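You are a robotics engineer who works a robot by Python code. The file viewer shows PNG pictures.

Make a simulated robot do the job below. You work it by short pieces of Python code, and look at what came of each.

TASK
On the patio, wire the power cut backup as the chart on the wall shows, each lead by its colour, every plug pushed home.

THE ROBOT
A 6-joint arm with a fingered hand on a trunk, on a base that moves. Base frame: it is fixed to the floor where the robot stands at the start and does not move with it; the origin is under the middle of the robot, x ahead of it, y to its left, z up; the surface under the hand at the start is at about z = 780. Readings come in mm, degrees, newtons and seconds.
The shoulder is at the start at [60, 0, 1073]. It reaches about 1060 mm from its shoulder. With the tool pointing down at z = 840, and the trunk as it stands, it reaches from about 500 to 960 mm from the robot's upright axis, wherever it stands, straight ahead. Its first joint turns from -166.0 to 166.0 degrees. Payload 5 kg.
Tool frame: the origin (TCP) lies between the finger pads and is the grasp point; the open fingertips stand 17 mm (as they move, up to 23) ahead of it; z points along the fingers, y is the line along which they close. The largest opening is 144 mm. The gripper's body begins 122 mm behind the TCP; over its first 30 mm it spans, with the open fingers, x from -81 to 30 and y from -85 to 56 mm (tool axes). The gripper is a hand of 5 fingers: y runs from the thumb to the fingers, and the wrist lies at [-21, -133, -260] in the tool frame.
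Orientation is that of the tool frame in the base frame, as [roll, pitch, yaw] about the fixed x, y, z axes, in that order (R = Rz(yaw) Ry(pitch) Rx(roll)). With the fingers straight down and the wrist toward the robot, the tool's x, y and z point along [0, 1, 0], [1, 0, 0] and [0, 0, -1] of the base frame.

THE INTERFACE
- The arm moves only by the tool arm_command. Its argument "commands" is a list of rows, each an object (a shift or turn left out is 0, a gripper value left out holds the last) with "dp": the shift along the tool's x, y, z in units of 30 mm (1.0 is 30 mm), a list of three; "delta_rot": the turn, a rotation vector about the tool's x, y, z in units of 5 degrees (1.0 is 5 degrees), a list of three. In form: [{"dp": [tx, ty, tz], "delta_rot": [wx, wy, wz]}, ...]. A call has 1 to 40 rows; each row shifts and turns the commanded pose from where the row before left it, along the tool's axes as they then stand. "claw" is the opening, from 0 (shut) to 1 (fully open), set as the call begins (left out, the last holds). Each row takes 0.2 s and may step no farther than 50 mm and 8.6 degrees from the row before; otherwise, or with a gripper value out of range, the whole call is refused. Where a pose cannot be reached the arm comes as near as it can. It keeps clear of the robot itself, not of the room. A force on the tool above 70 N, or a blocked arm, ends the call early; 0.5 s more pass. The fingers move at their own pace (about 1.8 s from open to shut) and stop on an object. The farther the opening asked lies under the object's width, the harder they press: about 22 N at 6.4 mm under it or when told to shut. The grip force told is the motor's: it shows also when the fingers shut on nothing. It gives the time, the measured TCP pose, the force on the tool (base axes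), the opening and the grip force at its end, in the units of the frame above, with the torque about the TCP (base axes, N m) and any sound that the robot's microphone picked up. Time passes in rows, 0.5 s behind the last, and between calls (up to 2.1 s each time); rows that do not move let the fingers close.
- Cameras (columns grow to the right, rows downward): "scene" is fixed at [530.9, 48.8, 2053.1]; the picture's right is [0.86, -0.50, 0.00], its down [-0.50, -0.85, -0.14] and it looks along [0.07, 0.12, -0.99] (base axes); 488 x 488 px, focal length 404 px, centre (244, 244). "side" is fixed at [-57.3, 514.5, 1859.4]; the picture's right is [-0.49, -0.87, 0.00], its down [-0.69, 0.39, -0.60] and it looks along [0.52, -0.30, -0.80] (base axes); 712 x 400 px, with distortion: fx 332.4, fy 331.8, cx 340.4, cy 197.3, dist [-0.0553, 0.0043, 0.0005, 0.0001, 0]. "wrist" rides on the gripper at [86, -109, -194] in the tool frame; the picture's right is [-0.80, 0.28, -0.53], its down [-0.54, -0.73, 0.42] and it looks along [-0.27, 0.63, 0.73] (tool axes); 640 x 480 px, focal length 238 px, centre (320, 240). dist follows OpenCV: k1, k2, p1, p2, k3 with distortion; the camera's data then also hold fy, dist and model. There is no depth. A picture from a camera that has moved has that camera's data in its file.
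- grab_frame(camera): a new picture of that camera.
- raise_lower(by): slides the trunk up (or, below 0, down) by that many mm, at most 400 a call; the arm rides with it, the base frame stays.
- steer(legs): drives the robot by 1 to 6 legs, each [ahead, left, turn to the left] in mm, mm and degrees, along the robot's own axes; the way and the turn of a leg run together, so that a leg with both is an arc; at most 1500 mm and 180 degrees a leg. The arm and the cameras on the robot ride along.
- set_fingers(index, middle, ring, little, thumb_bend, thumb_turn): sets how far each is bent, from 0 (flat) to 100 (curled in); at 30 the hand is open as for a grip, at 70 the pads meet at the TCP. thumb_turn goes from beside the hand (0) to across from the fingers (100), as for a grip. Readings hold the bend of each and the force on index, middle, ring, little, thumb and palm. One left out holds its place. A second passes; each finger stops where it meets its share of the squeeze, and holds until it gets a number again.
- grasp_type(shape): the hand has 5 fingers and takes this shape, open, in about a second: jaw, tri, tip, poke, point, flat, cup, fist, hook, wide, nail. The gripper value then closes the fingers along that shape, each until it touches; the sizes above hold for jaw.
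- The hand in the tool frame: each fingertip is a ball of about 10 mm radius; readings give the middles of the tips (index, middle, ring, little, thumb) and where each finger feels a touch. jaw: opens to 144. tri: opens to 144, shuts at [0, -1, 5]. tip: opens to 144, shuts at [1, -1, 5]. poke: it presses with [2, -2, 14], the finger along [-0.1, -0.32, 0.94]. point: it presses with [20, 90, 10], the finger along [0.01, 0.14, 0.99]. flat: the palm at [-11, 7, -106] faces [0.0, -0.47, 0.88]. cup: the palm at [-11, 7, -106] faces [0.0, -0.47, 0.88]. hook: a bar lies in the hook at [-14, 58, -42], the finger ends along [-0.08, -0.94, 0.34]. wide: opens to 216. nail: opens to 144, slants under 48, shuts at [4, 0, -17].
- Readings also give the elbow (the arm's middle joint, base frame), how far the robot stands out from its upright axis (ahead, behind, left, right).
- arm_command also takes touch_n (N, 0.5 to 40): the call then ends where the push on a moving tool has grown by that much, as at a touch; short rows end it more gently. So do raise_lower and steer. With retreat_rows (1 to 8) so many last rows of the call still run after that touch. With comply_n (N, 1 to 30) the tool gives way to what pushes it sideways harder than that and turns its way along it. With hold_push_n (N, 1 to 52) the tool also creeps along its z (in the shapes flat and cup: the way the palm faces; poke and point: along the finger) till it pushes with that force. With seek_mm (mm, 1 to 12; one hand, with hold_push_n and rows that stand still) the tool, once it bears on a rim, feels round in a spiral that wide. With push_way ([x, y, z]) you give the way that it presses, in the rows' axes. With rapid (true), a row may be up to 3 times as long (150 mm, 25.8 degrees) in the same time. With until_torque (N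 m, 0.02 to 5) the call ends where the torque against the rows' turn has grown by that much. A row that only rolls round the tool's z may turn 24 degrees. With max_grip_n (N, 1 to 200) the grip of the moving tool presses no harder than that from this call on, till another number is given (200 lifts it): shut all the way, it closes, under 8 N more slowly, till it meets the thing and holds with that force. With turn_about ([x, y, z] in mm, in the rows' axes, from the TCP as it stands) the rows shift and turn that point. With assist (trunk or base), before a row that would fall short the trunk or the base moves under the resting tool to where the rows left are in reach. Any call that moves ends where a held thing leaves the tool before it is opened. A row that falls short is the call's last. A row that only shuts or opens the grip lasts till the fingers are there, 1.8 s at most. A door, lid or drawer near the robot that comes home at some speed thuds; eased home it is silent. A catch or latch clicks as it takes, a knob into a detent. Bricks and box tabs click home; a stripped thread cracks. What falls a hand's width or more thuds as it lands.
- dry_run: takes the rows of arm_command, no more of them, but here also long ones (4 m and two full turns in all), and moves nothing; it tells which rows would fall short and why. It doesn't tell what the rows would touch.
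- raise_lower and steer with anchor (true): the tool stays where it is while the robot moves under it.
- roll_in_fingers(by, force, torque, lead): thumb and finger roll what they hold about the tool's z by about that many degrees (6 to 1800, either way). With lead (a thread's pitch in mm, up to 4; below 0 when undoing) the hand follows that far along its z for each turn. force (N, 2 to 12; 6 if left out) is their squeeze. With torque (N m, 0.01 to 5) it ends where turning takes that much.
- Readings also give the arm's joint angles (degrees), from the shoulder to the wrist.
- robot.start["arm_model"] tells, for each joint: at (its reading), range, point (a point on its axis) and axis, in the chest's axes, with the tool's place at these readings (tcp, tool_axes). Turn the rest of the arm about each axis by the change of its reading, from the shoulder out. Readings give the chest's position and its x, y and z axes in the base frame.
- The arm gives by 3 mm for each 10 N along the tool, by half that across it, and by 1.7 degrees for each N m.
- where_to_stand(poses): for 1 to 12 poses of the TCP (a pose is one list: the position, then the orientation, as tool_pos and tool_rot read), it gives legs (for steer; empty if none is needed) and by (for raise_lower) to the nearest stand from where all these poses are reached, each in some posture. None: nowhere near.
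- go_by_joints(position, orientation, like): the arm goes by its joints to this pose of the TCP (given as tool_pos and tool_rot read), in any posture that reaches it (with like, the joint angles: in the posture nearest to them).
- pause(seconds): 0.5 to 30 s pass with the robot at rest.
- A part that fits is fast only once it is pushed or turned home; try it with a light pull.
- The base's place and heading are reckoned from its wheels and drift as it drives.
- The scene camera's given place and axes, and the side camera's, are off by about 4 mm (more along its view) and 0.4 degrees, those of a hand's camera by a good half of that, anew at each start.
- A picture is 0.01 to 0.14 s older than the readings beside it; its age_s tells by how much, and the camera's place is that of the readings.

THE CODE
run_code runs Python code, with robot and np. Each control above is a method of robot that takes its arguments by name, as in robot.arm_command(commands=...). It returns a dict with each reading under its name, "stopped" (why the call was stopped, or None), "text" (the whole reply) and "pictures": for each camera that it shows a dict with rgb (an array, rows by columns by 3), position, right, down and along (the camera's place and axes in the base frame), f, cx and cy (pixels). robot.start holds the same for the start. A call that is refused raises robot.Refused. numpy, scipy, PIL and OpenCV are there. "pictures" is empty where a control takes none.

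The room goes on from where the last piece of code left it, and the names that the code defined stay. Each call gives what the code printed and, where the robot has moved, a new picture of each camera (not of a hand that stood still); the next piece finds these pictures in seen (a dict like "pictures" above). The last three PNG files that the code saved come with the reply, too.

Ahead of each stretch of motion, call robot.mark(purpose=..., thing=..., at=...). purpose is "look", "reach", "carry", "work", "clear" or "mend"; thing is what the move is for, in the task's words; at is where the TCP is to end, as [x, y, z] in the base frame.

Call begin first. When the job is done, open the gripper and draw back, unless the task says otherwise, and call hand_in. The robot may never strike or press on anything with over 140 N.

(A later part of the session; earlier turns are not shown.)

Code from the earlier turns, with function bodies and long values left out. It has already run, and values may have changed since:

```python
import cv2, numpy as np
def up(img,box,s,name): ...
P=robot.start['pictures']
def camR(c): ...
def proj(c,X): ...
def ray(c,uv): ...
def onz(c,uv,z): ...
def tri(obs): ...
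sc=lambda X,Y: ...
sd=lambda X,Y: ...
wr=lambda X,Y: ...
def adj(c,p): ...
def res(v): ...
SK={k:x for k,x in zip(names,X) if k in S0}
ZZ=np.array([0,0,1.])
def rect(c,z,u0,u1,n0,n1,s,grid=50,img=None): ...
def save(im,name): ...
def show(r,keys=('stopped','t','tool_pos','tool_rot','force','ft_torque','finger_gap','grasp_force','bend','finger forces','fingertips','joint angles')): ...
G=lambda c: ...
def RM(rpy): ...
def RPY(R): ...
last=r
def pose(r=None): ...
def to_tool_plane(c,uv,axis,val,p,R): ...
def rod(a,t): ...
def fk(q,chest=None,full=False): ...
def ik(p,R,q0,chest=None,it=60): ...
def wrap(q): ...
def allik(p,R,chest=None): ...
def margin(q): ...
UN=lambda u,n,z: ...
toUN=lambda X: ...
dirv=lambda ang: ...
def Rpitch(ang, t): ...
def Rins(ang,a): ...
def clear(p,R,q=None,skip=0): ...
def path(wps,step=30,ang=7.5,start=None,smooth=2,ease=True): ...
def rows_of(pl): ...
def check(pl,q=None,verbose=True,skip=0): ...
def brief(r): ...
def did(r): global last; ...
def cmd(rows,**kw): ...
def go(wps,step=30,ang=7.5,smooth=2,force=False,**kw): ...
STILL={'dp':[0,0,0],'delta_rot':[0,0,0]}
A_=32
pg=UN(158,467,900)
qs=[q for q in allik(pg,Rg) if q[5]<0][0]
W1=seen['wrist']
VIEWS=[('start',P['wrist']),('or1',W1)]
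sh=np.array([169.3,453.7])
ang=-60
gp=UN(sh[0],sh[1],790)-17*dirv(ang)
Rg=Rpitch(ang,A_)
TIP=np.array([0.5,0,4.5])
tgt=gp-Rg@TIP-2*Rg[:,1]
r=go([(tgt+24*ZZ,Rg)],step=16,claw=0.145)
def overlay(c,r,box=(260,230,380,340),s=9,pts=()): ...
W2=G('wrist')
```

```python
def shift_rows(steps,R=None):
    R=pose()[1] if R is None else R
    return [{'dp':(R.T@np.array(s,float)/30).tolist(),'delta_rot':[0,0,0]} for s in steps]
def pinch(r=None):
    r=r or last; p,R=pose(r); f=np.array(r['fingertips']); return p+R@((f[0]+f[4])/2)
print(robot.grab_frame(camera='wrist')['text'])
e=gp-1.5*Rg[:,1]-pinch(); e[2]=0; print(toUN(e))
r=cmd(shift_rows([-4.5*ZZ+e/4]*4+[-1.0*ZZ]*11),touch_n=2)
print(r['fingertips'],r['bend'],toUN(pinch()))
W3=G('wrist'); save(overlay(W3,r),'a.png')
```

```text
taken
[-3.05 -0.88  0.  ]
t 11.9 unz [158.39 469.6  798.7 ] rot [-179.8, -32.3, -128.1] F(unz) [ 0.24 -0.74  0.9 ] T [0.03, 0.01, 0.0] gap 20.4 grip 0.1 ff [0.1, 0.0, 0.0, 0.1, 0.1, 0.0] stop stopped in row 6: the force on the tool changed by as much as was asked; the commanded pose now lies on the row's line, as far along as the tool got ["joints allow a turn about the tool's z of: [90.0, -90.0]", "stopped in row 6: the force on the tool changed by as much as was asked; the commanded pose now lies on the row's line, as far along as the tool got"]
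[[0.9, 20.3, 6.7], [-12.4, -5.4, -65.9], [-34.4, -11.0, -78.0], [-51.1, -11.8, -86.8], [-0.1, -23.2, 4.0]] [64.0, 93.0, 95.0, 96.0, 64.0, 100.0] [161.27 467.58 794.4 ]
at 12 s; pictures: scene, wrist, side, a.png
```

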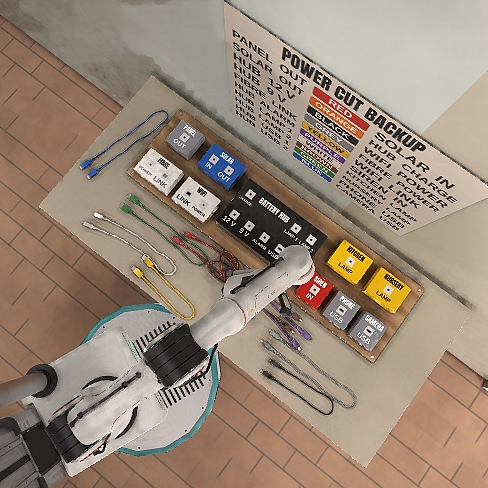

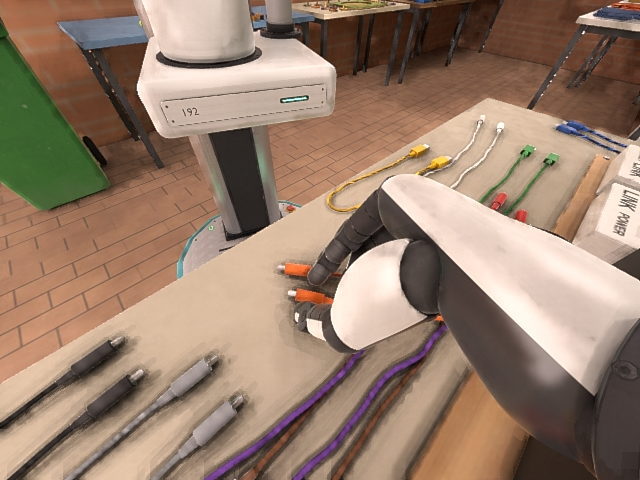

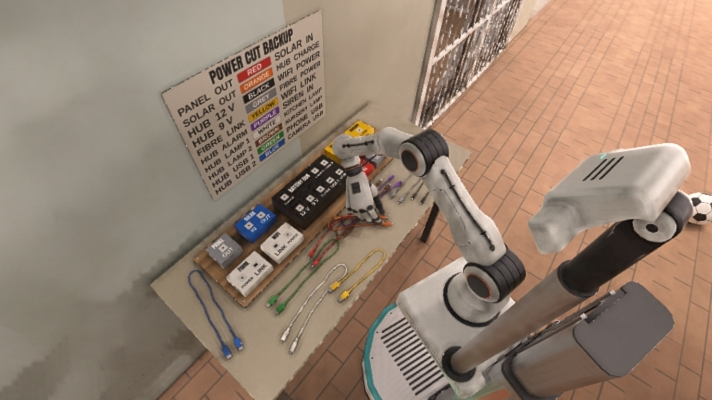

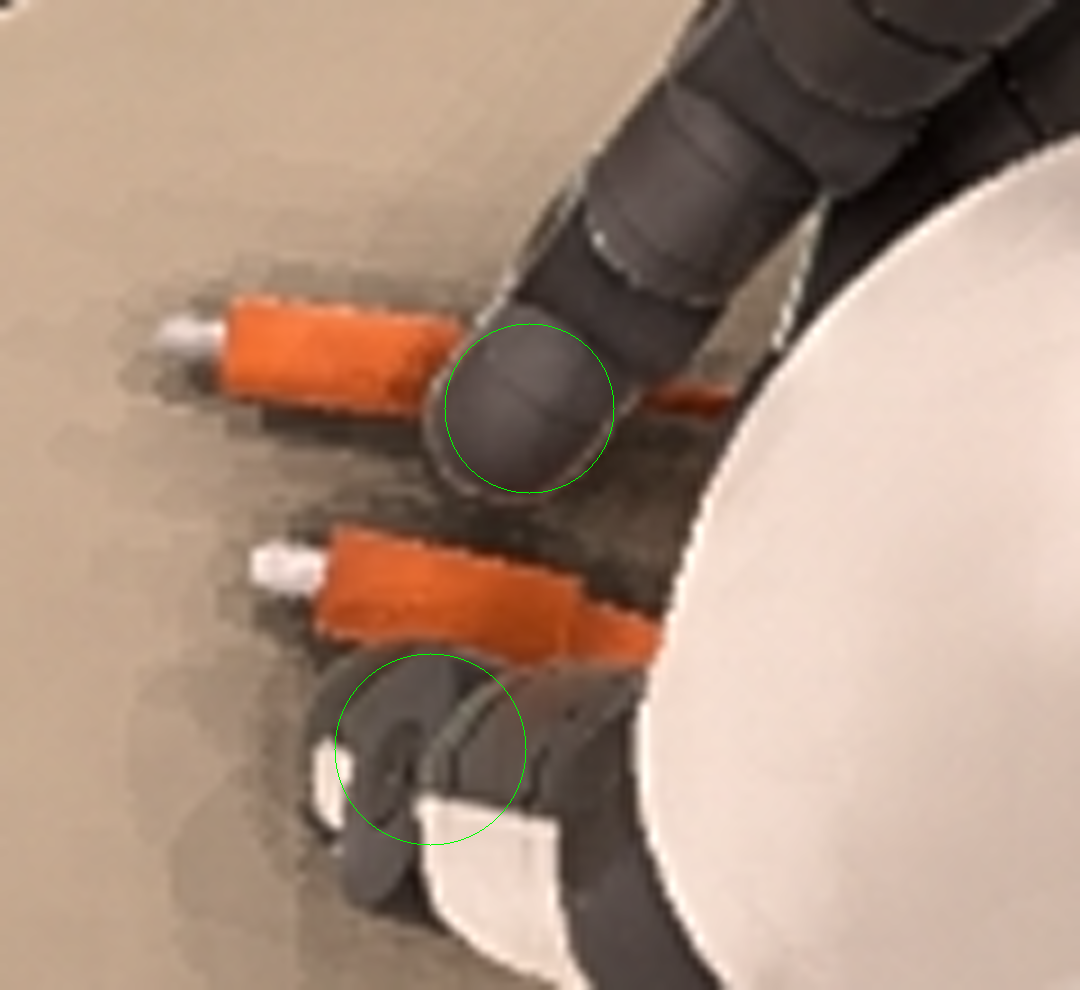

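```python
y=Rg[:,1]
r=cmd(shift_rows([-1.0*y-0.5*ZZ]*2+[-0.8*ZZ]*9),touch_n=4)
print(r['fingertips'],r['bend'],toUN(pinch()))
W3=G('wrist'); save(overlay(W3,r),'a.png')
```

```text
t 13.5 unz [159.   471.94 797.8 ] rot [-179.6, -32.3, -128.2] F(unz) [0.37 0.39 1.  ] T [0.0, -0.01, -0.02] gap 20.9 grip 0.0 ff [0.1, 0.1, 0.1, 0.0, 0.9, 0.0] stop stopped in row 5: the force on the tool changed by as much as was asked; the commanded pose now lies on the row's line, as far along as the tool got ['touch: [-, -, -, -, [-7.8, -24.0, 15.9]]', "joints allow a turn about the tool's z of: [90.0, -90.0]", "stopped in row 5: the force on the tool changed by as much as was asked; the commanded pose now lies on the row's line, as far along as the tool got"]
[[0.9, 20.3, 6.7], [-12.4, -5.4, -65.9], [-34.4, -11.0, -78.0], [-51.1, -11.8, -86.8], [-0.1, -23.2, 4.0]] [64.0, 93.0, 95.0, 96.0, 64.0, 100.0] [161.89 469.93 793.5 ]
at 14 s; pictures: scene, wrist, side, a.png
```

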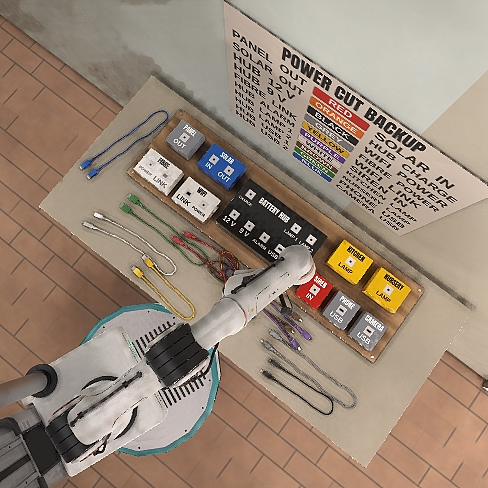

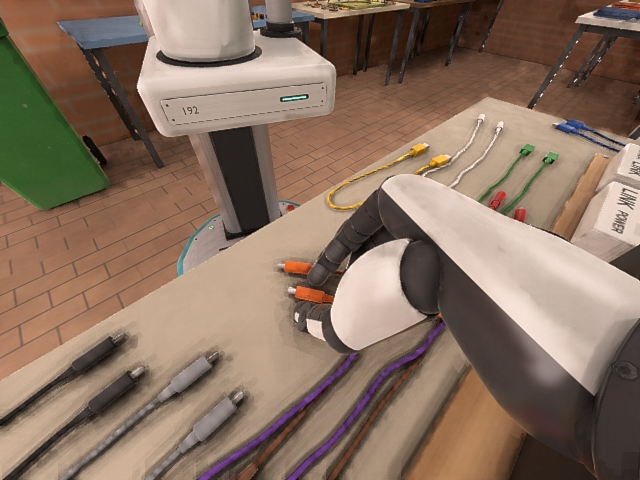

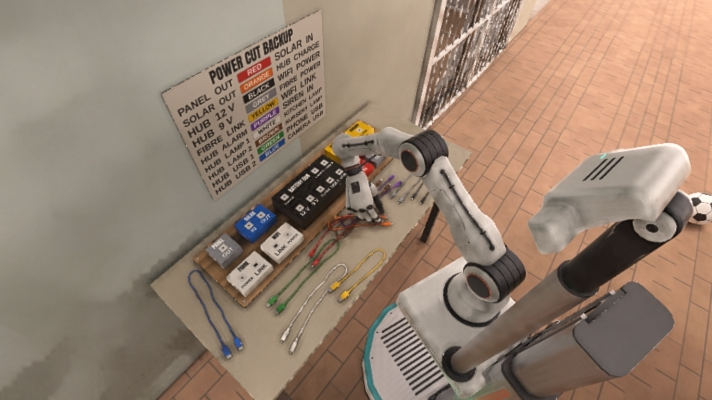

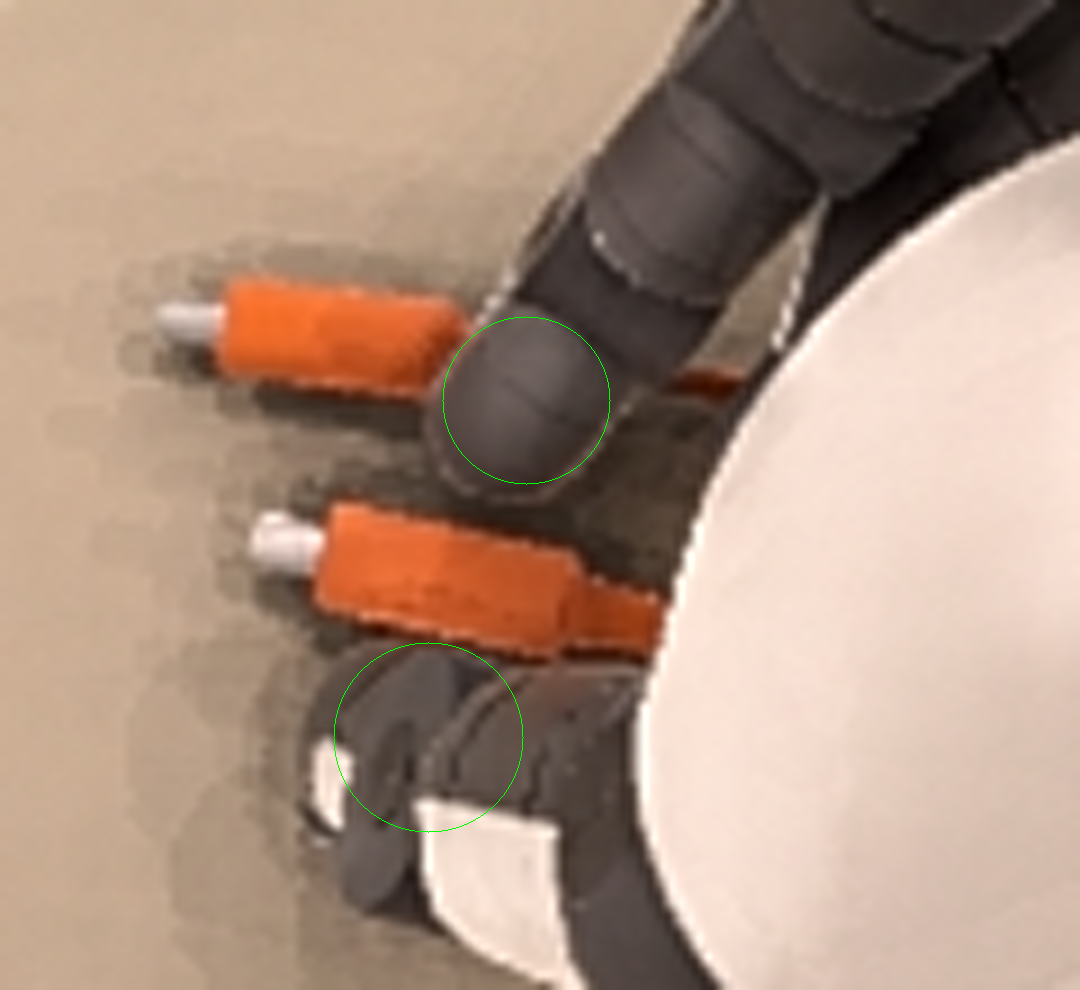

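```python
r=cmd([STILL]*4,claw=0.0,max_grip_n=12)
print(r['fingertips'],r['bend'],toUN(pinch()))
W3=G('wrist'); save(overlay(W3,r),'a.png')
```

```text
t 15.3 unz [160.46 472.65 799.9 ] rot [-179.8, -32.3, -128.1] F(unz) [0.71 0.15 5.6 ] T [-0.01, -0.01, 0.01] gap 0.0 grip 4.8 ff [3.9, 0.1, 0.0, 0.0, 4.0, 0.0] stop None ['mean force: [0.11, -0.1, 2.37]', 'touch: [[-0.8, 2.7, 10.5], -, -, -, [-1.0, -5.1, 10.0]]', "joints allow a turn about the tool's z of: [90.0, -90.0]"]
[[1.8, 7.5, 4.9], [-11.3, -5.1, -74.7], [-35.1, -9.0, -85.2], [-52.4, -10.2, -92.8], [1.0, -10.2, 4.1]] [70.0, 96.0, 98.0, 99.0, 71.0, 100.0] [163.45 470.24 796.85]
at 15 s; pictures: scene, wrist, side, a.png
```

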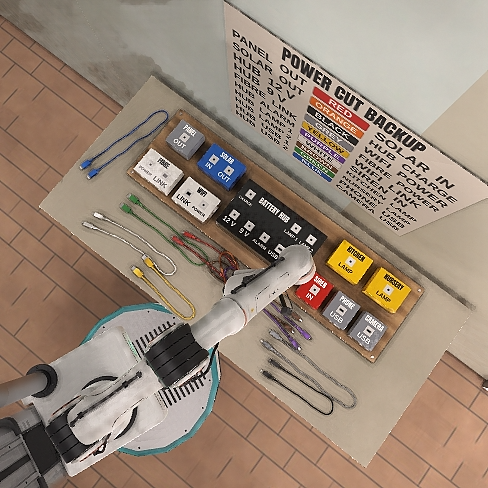

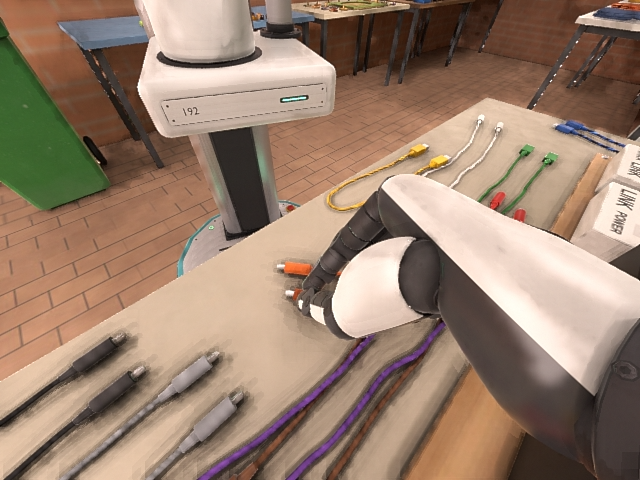

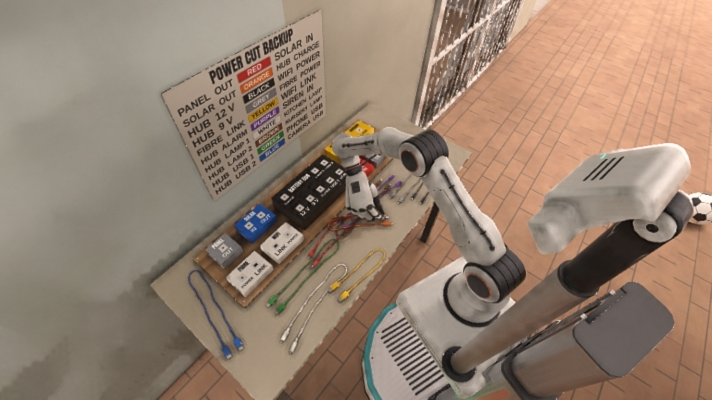

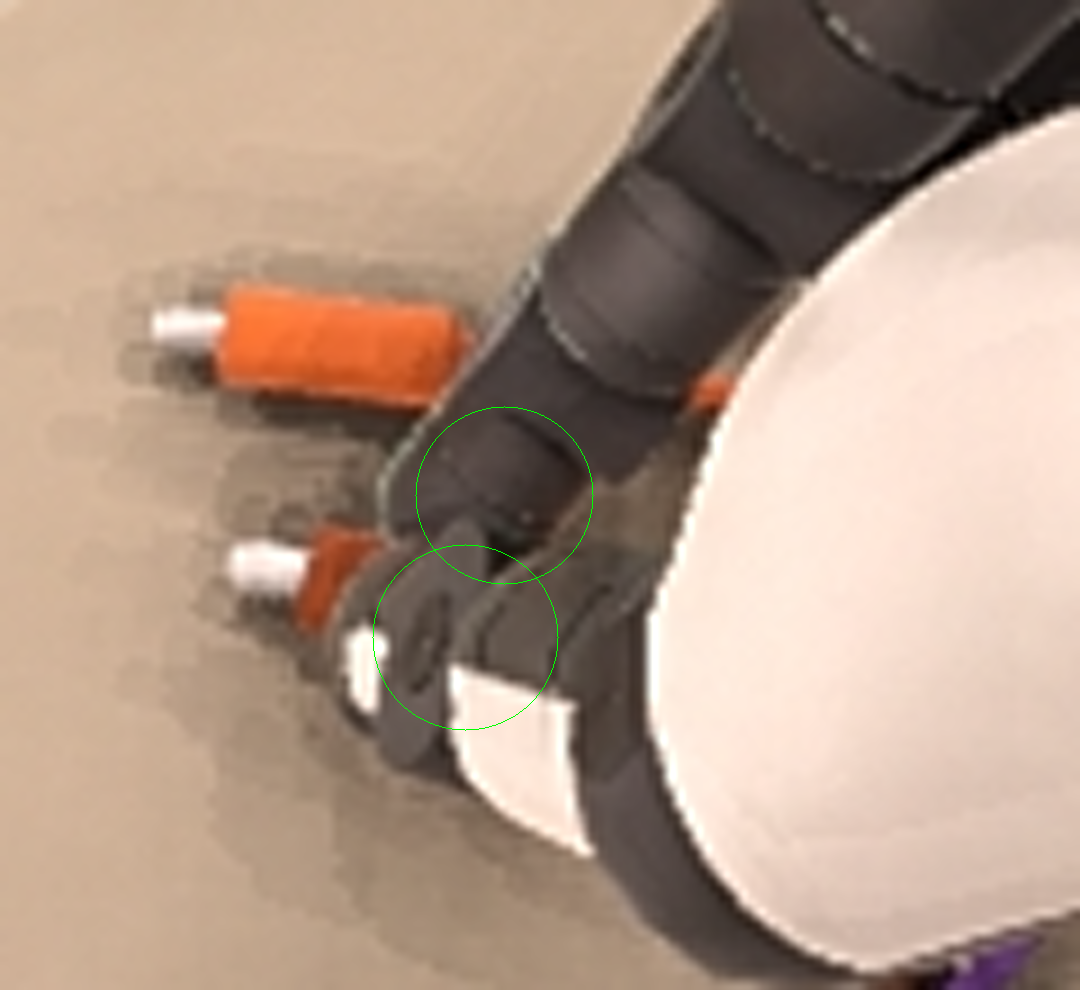

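```python
robot.mark(purpose='mend',thing='orange lead, first plug',at=UN(162,468,785).round().tolist())
r=cmd(shift_rows([4*ZZ,8*ZZ,8*ZZ,4*ZZ]),claw=0.16)
r=did(robot.grasp_type(shape='nail'))
r=cmd([STILL],claw=0.155)
print(r['fingertips'],r['bend'],toUN(pinch()))
W3=G('wrist'); save(overlay(W3,r,box=(270,210,400,350),s=8),'a.png'); save(rect(W3,786,110,210,390,490,10,grid=10),'b.png')
up(G('side')['rgb'],(335,160,415,235),12,'c.png')
```

```text
t 16.6 unz [161.54 472.12 821.9 ] rot [-179.6, -32.3, -128.2] F(unz) [0.05 0.41 0.6 ] T [0.02, -0.01, 0.0] gap 22.8 grip 0.0 ff [0.1, 0.0, 0.1, 0.1, 0.1, 0.0] stop None ["joints allow a turn about the tool's z of: [90.0, -90.0]"]
t 17.5 unz [161.6  471.99 821.8 ] rot [-179.8, -32.3, -128.1] F(unz) [-0.22 -0.02 -0.6 ] T [0.02, 0.03, 0.06] gap 129.5 grip 0.0 ff [0.0, 0.1, 0.0, 0.1, 0.0, 0.1] stop None []
t 20.3 unz [161.6  471.99 821.8 ] rot [-179.8, -32.3, -128.1] F(unz) [-0.31 -0.52  0.1 ] T [-0.02, -0.01, 0.02] gap 23.0 grip 0.1 ff [0.0, 0.0, 0.0, 0.1, 0.0, 0.1] stop None ['mean force: [0.14, 0.22, -0.02]', "joints allow a turn about the tool's z of: [90.0, -90.0]"]
[[3.9, 20.8, -16.0], [-12.4, -5.0, -67.3], [-36.6, -10.1, -79.4], [-50.8, -11.2, -88.8], [3.5, -21.7, -18.4]] [72.0, 93.0, 95.0, 96.0, 49.0, 100.0] [158.88 477.42 838.32]
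at 20 s; pictures: scene, wrist, side, a.png, b.png, c.png
```

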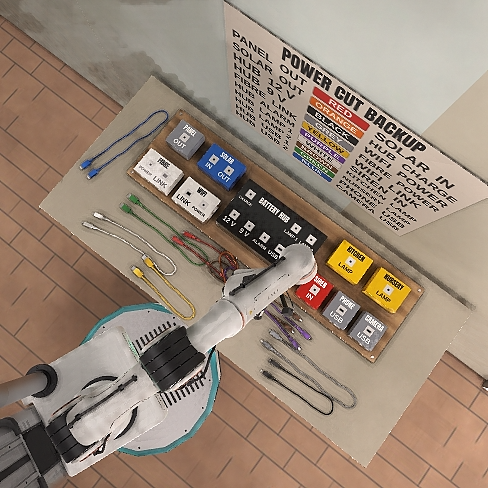

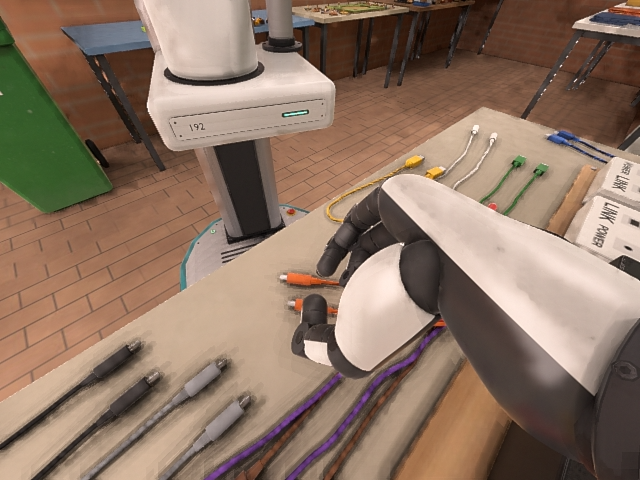

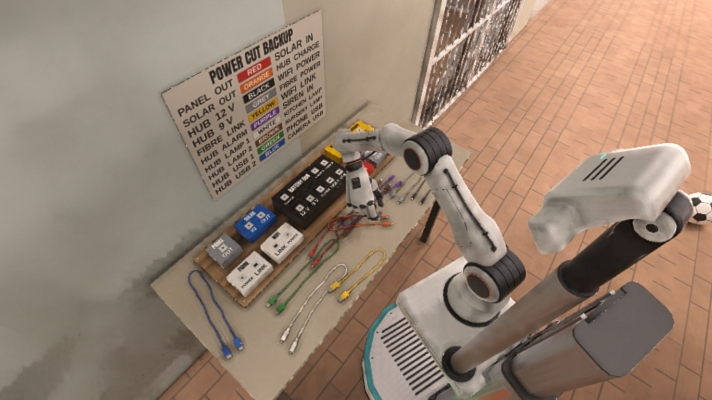

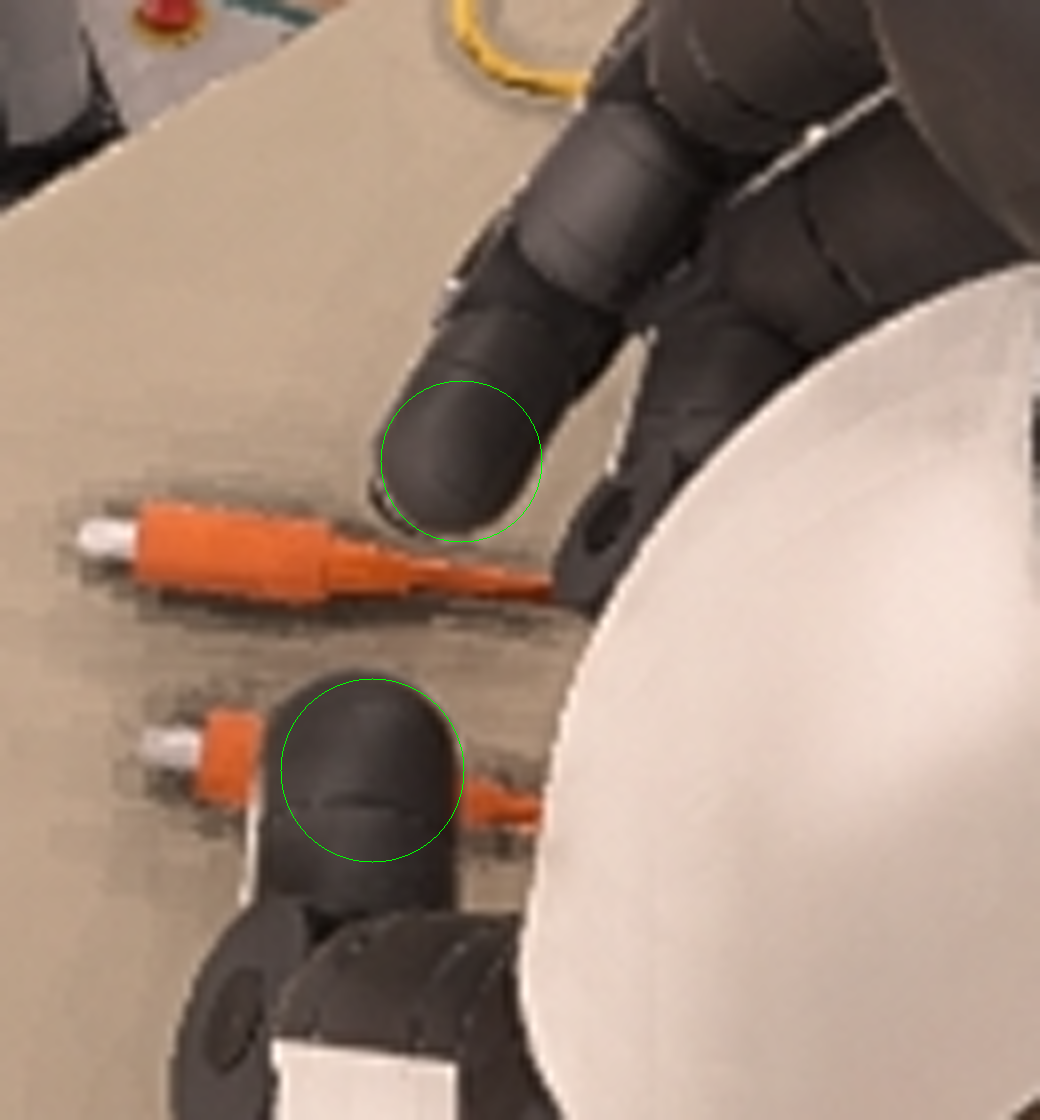

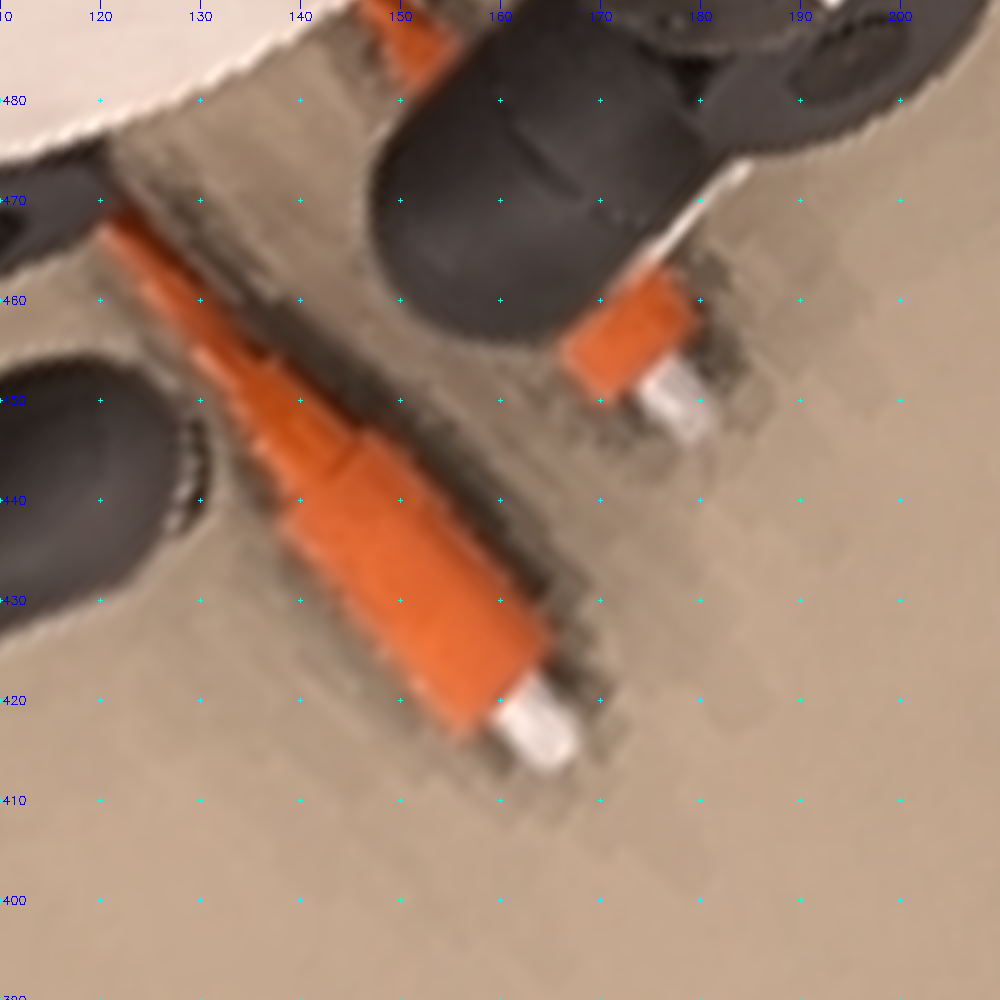

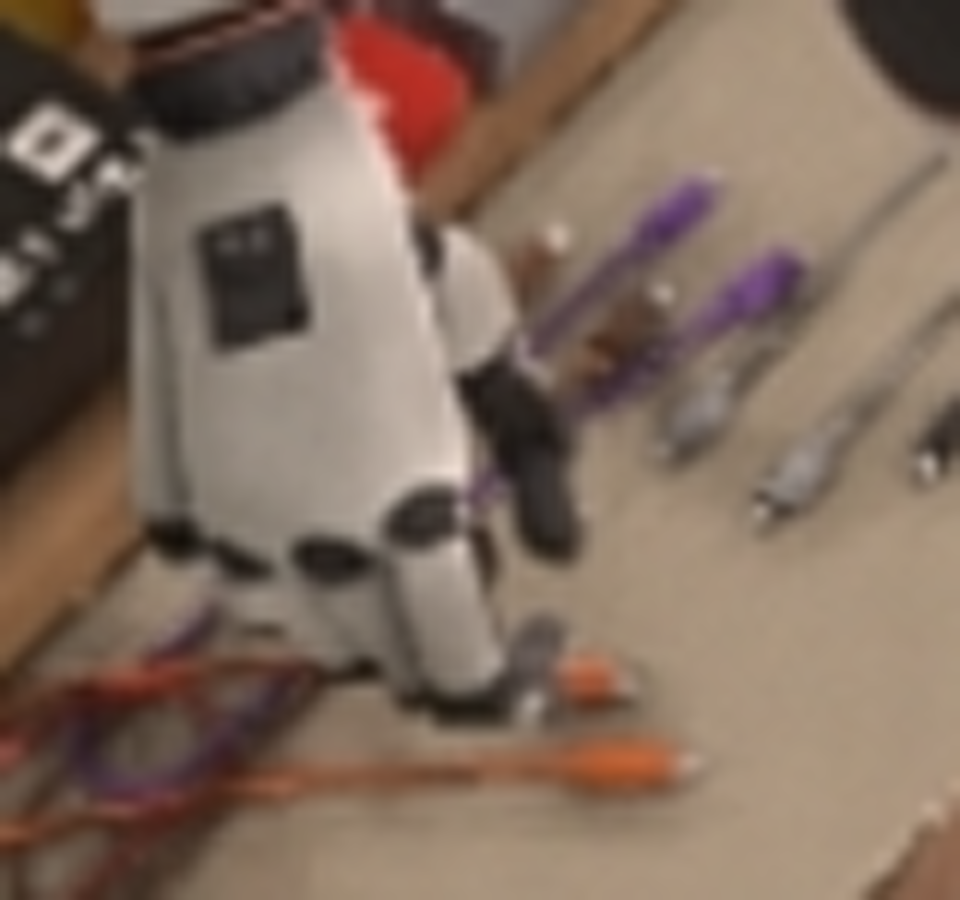

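```python
A_=25; ang=-53
NAIL=np.array([3.8,-0.4,-17.0])
Rg=Rpitch(ang,A_)
gp=UN(172.8,453.8,793)-17*dirv(ang)
tgt=gp-Rg@NAIL-2.5*Rg[:,1]
r=go([(tgt+9*ZZ,Rg)],step=12,smooth=1)
r=cmd(shift_rows([-1.5*ZZ]*10),touch_n=3)
print(r['fingertips'],r['bend'],toUN(pinch()))
W3=G('wrist'); save(overlay(W3,r,box=(270,210,400,350),s=8),'a.png')
```

```text
rows 5 ik True margin 24 jump 4 |j6|min 108 clear (-9.5, 0) end [  -5.   50.   84. -140. -108.   78.]
t 21.8 unz [165.76 464.31 785.6 ] rot [179.8, -25.1, -121.6] F(unz) [ 0.19 -0.07 -0.3 ] T [-0.01, -0.02, 0.02] gap 23.4 grip 0.0 ff [0.1, 0.1, 0.0, 0.0, 0.1, 0.0] stop None ["joints allow a turn about the tool's z of: [100.0, -70.0]"]
t 23.7 unz [165.25 464.4  780.  ] rot [179.6, -25.0, -121.4] F(unz) [0.02 1.39 0.8 ] T [0.0, 0.05, 0.0] gap 22.1 grip 0.1 ff [1.5, 0.0, 0.1, 0.0, 0.0, 0.1] stop stopped in row 7: the force on the tool changed by as much as was asked; the commanded pose now lies on the row's line, as far along as the tool got ['touch: [[3.0, 30.8, -8.8], -, -, -, -]', "joints allow a turn about the tool's z of: [100.0, -70.0]", "stopped in row 7: the force on the tool changed by as much as was asked; the commanded pose now lies on the row's line, as far along as the tool got"]
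[[2.9, 21.3, -16.0], [-11.5, -5.3, -67.1], [-36.6, -10.1, -79.4], [-50.8, -11.2, -88.8], [3.5, -21.7, -18.4]] [72.0, 93.0, 95.0, 96.0, 49.0, 100.0] [162.89 468.08 796.94]
at 24 s; pictures: scene, wrist, side, a.png
```

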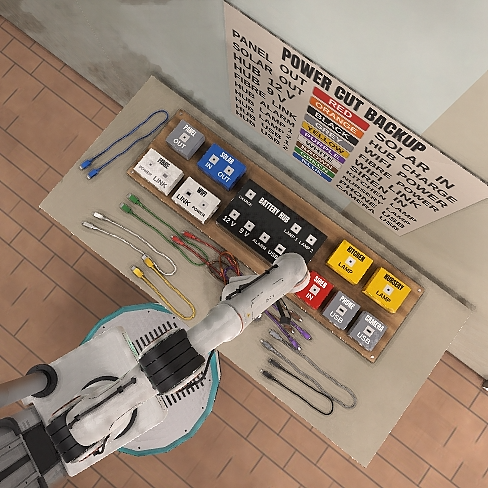

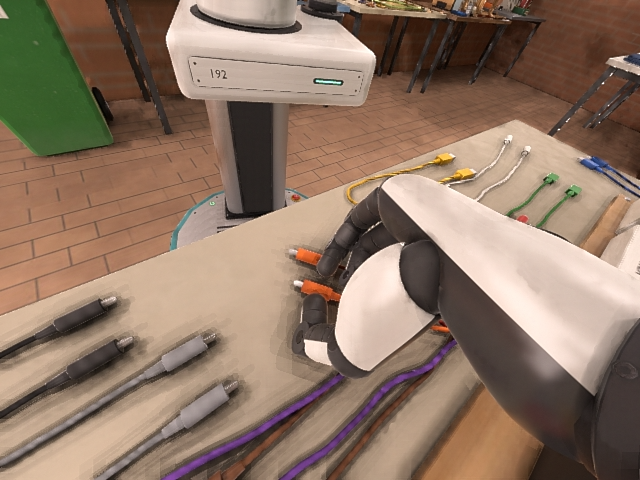

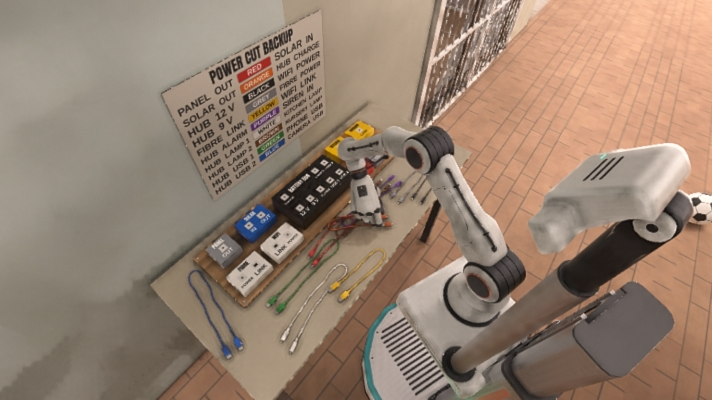

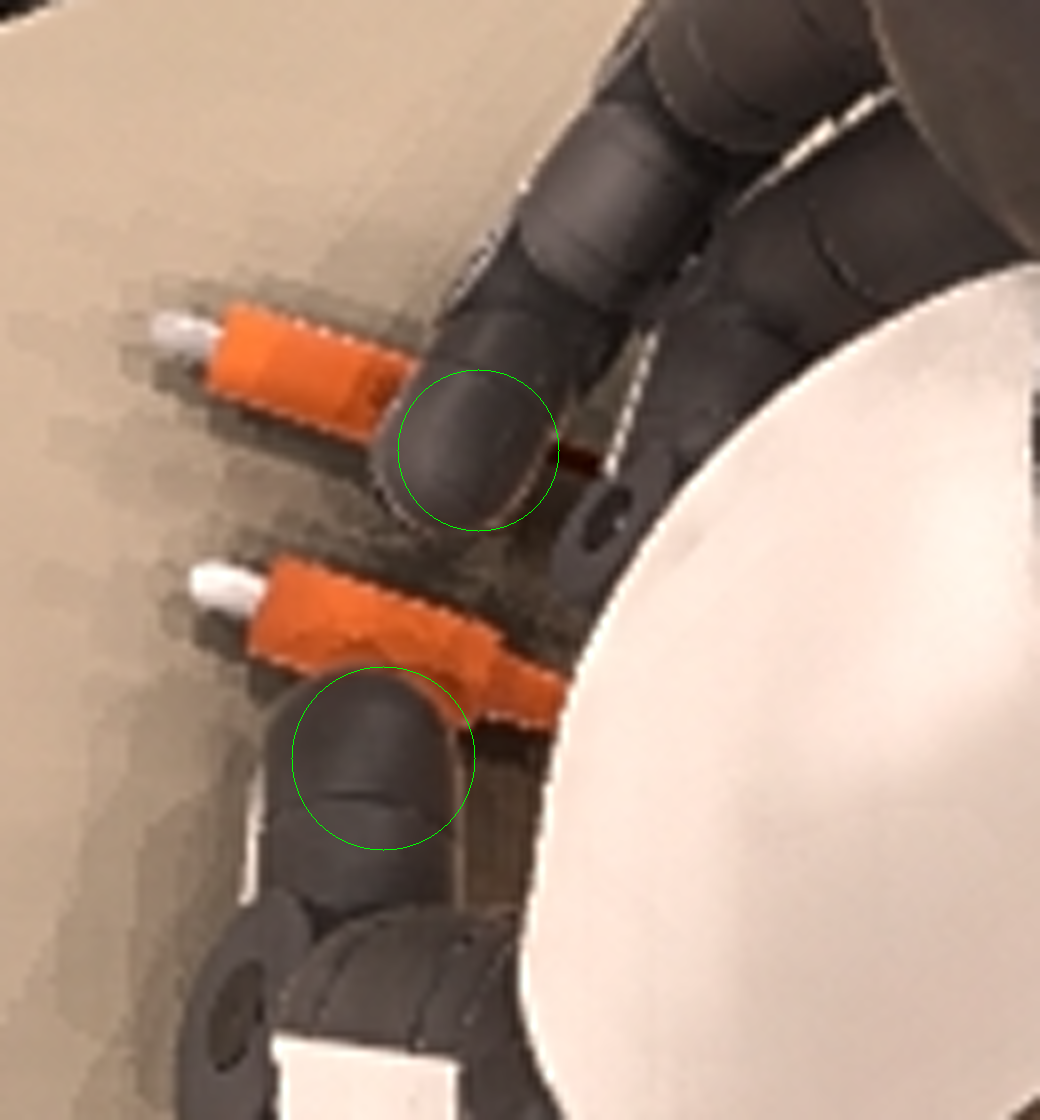

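```python
def down_t(): return (pose()[1].T@(-ZZ)).tolist()
y=Rg[:,1]
r=cmd(shift_rows([-1.25*y]*2)+[STILL]*4,hold_push_n=3,push_way=down_t())
print(r['fingertips'],toUN(pinch()))
r=cmd([STILL]*6,claw=0.0,max_grip_n=5,hold_push_n=3,push_way=down_t())
print(r['fingertips'],r['bend'],toUN(pinch()))
W3=G('wrist'); save(overlay(W3,r,box=(270,210,400,350),s=8),'a.png')
```

```text
t 25.3 unz [167.57 466.17 778.8 ] rot [179.6, -25.1, -121.4] F(unz) [-0.65  1.87  2.3 ] T [0.06, 0.06, -0.01] gap 23.2 grip 0.1 ff [2.4, 0.1, 0.0, 0.0, 0.0, 0.0] stop None ['mean force: [0.57, 0.93, 1.94]', 'touch: [[2.2, 34.1, -10.2], -, -, -, -]', "joints allow a turn about the tool's z of: [100.0, -70.0]"]
[[4.1, 22.3, -16.0], [-11.5, -5.3, -67.1], [-36.6, -10.1, -79.4], [-50.8, -11.2, -88.8], [3.5, -21.7, -18.4]] [165.11 469.14 795.99]
t 28.4 unz [167.22 465.55 777.3 ] rot [179.7, -25.0, -121.6] F(unz) [-1.01  1.26  2.5 ] T [0.05, 0.05, -0.07] gap 4.5 grip 5.1 ff [7.9, 0.0, 0.0, 0.0, 4.4, 0.1] stop None ['mean force: [0.52, 1.08, 2.89]', 'touch: [[3.4, 7.6, -9.7], -, -, -, [1.4, -7.9, -9.3]]', "joints allow a turn about the tool's z of: [100.0, -70.0]"]
[[4.9, 11.2, -16.8], [-12.0, -4.2, -80.6], [-36.5, -8.4, -91.1], [-52.2, -9.4, -97.9], [3.1, -14.8, -17.8]] [75.0, 99.0, 100.0, 100.0, 53.0, 100.0] [166.53 469.64 794.66]
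at 28 s; pictures: scene, wrist, side, a.png
```

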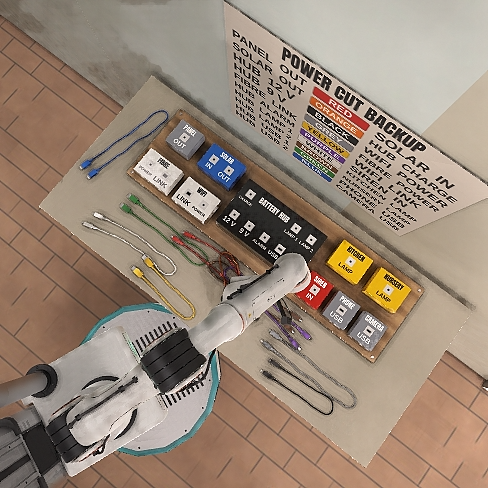

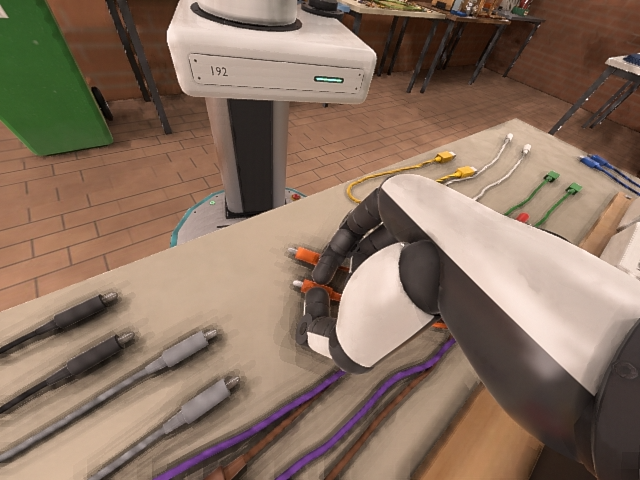

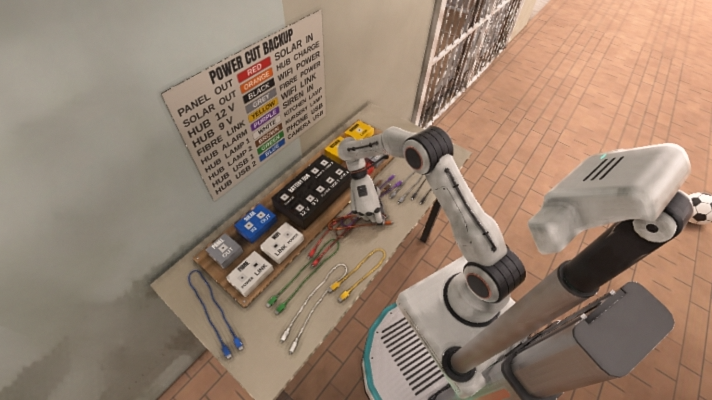

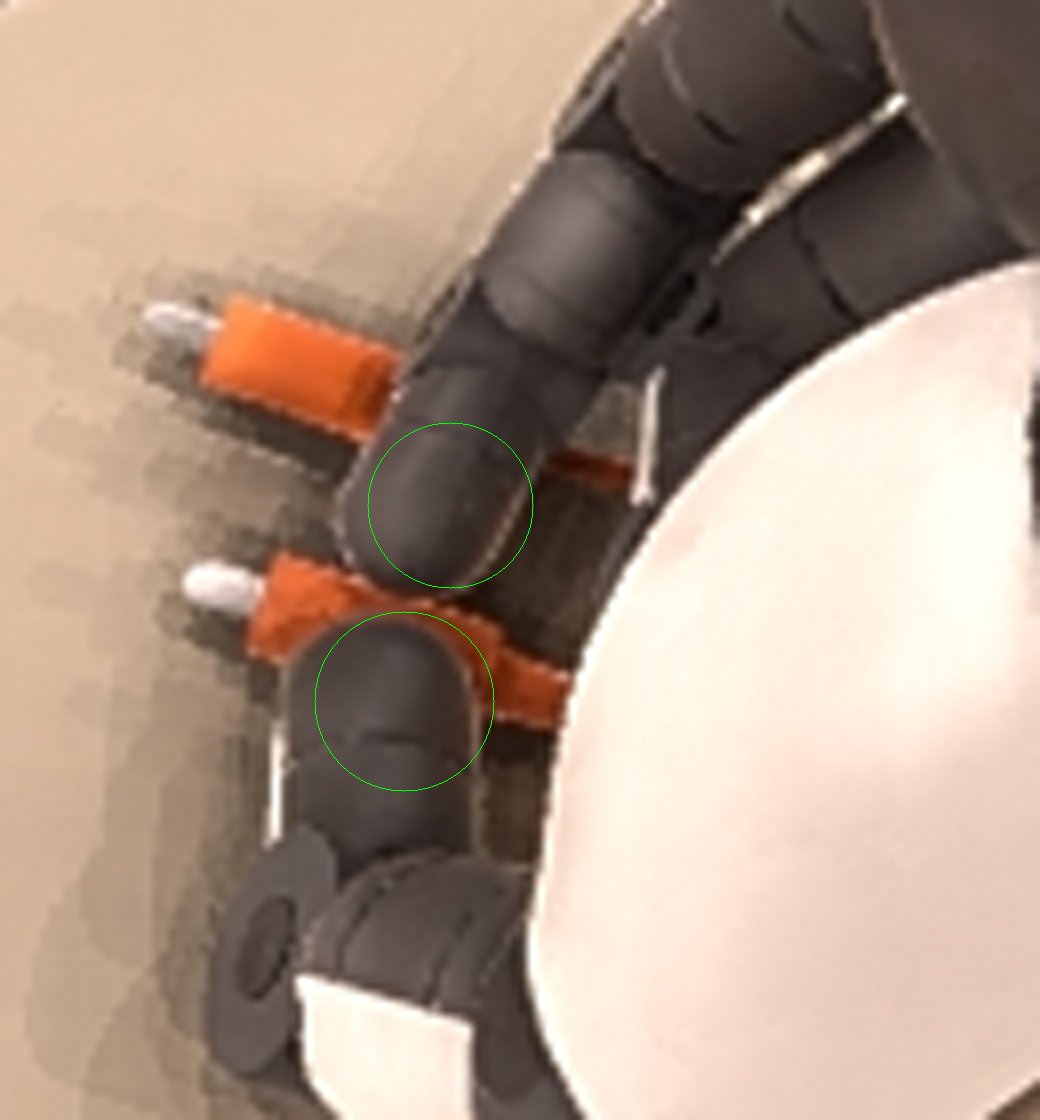

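```python
robot.mark(purpose='carry',thing='orange lead, first plug to HUB CHARGE',at=(SK['CHARGE']+10*ZZ).round().tolist())
r=cmd(shift_rows([4*ZZ]+[8*ZZ]*5))
print(r['fingertips'],r['bend'],toUN(pinch()))
W3=G('wrist'); save(overlay(W3,r,box=(270,240,370,330),s=11),'a.png')
up(G('side')['rgb'],(335,160,415,235),12,'c.png')
```

```text
t 30.0 unz [166.06 468.06 821.6 ] rot [179.9, -24.9, -121.6] F(unz) [-0.26 -1.19  0.  ] T [0.01, 0.03, 0.02] gap 4.4 grip 5.4 ff [4.5, 0.0, 0.0, 0.1, 4.5, 0.0] stop None ['touch: [[2.0, 3.3, -9.6], -, -, -, [0.8, -8.0, -8.5]]', "joints allow a turn about the tool's z of: [100.0, -80.0]"]
[[4.9, 11.2, -16.8], [-12.0, -4.2, -80.6], [-36.5, -8.4, -91.1], [-52.2, -9.4, -97.9], [3.1, -14.8, -17.8]] [74.0, 99.0, 100.0, 100.0, 53.0, 100.0] [165.34 472.08 838.97]
at 30 s; pictures: scene, wrist, side, a.png, c.png
```

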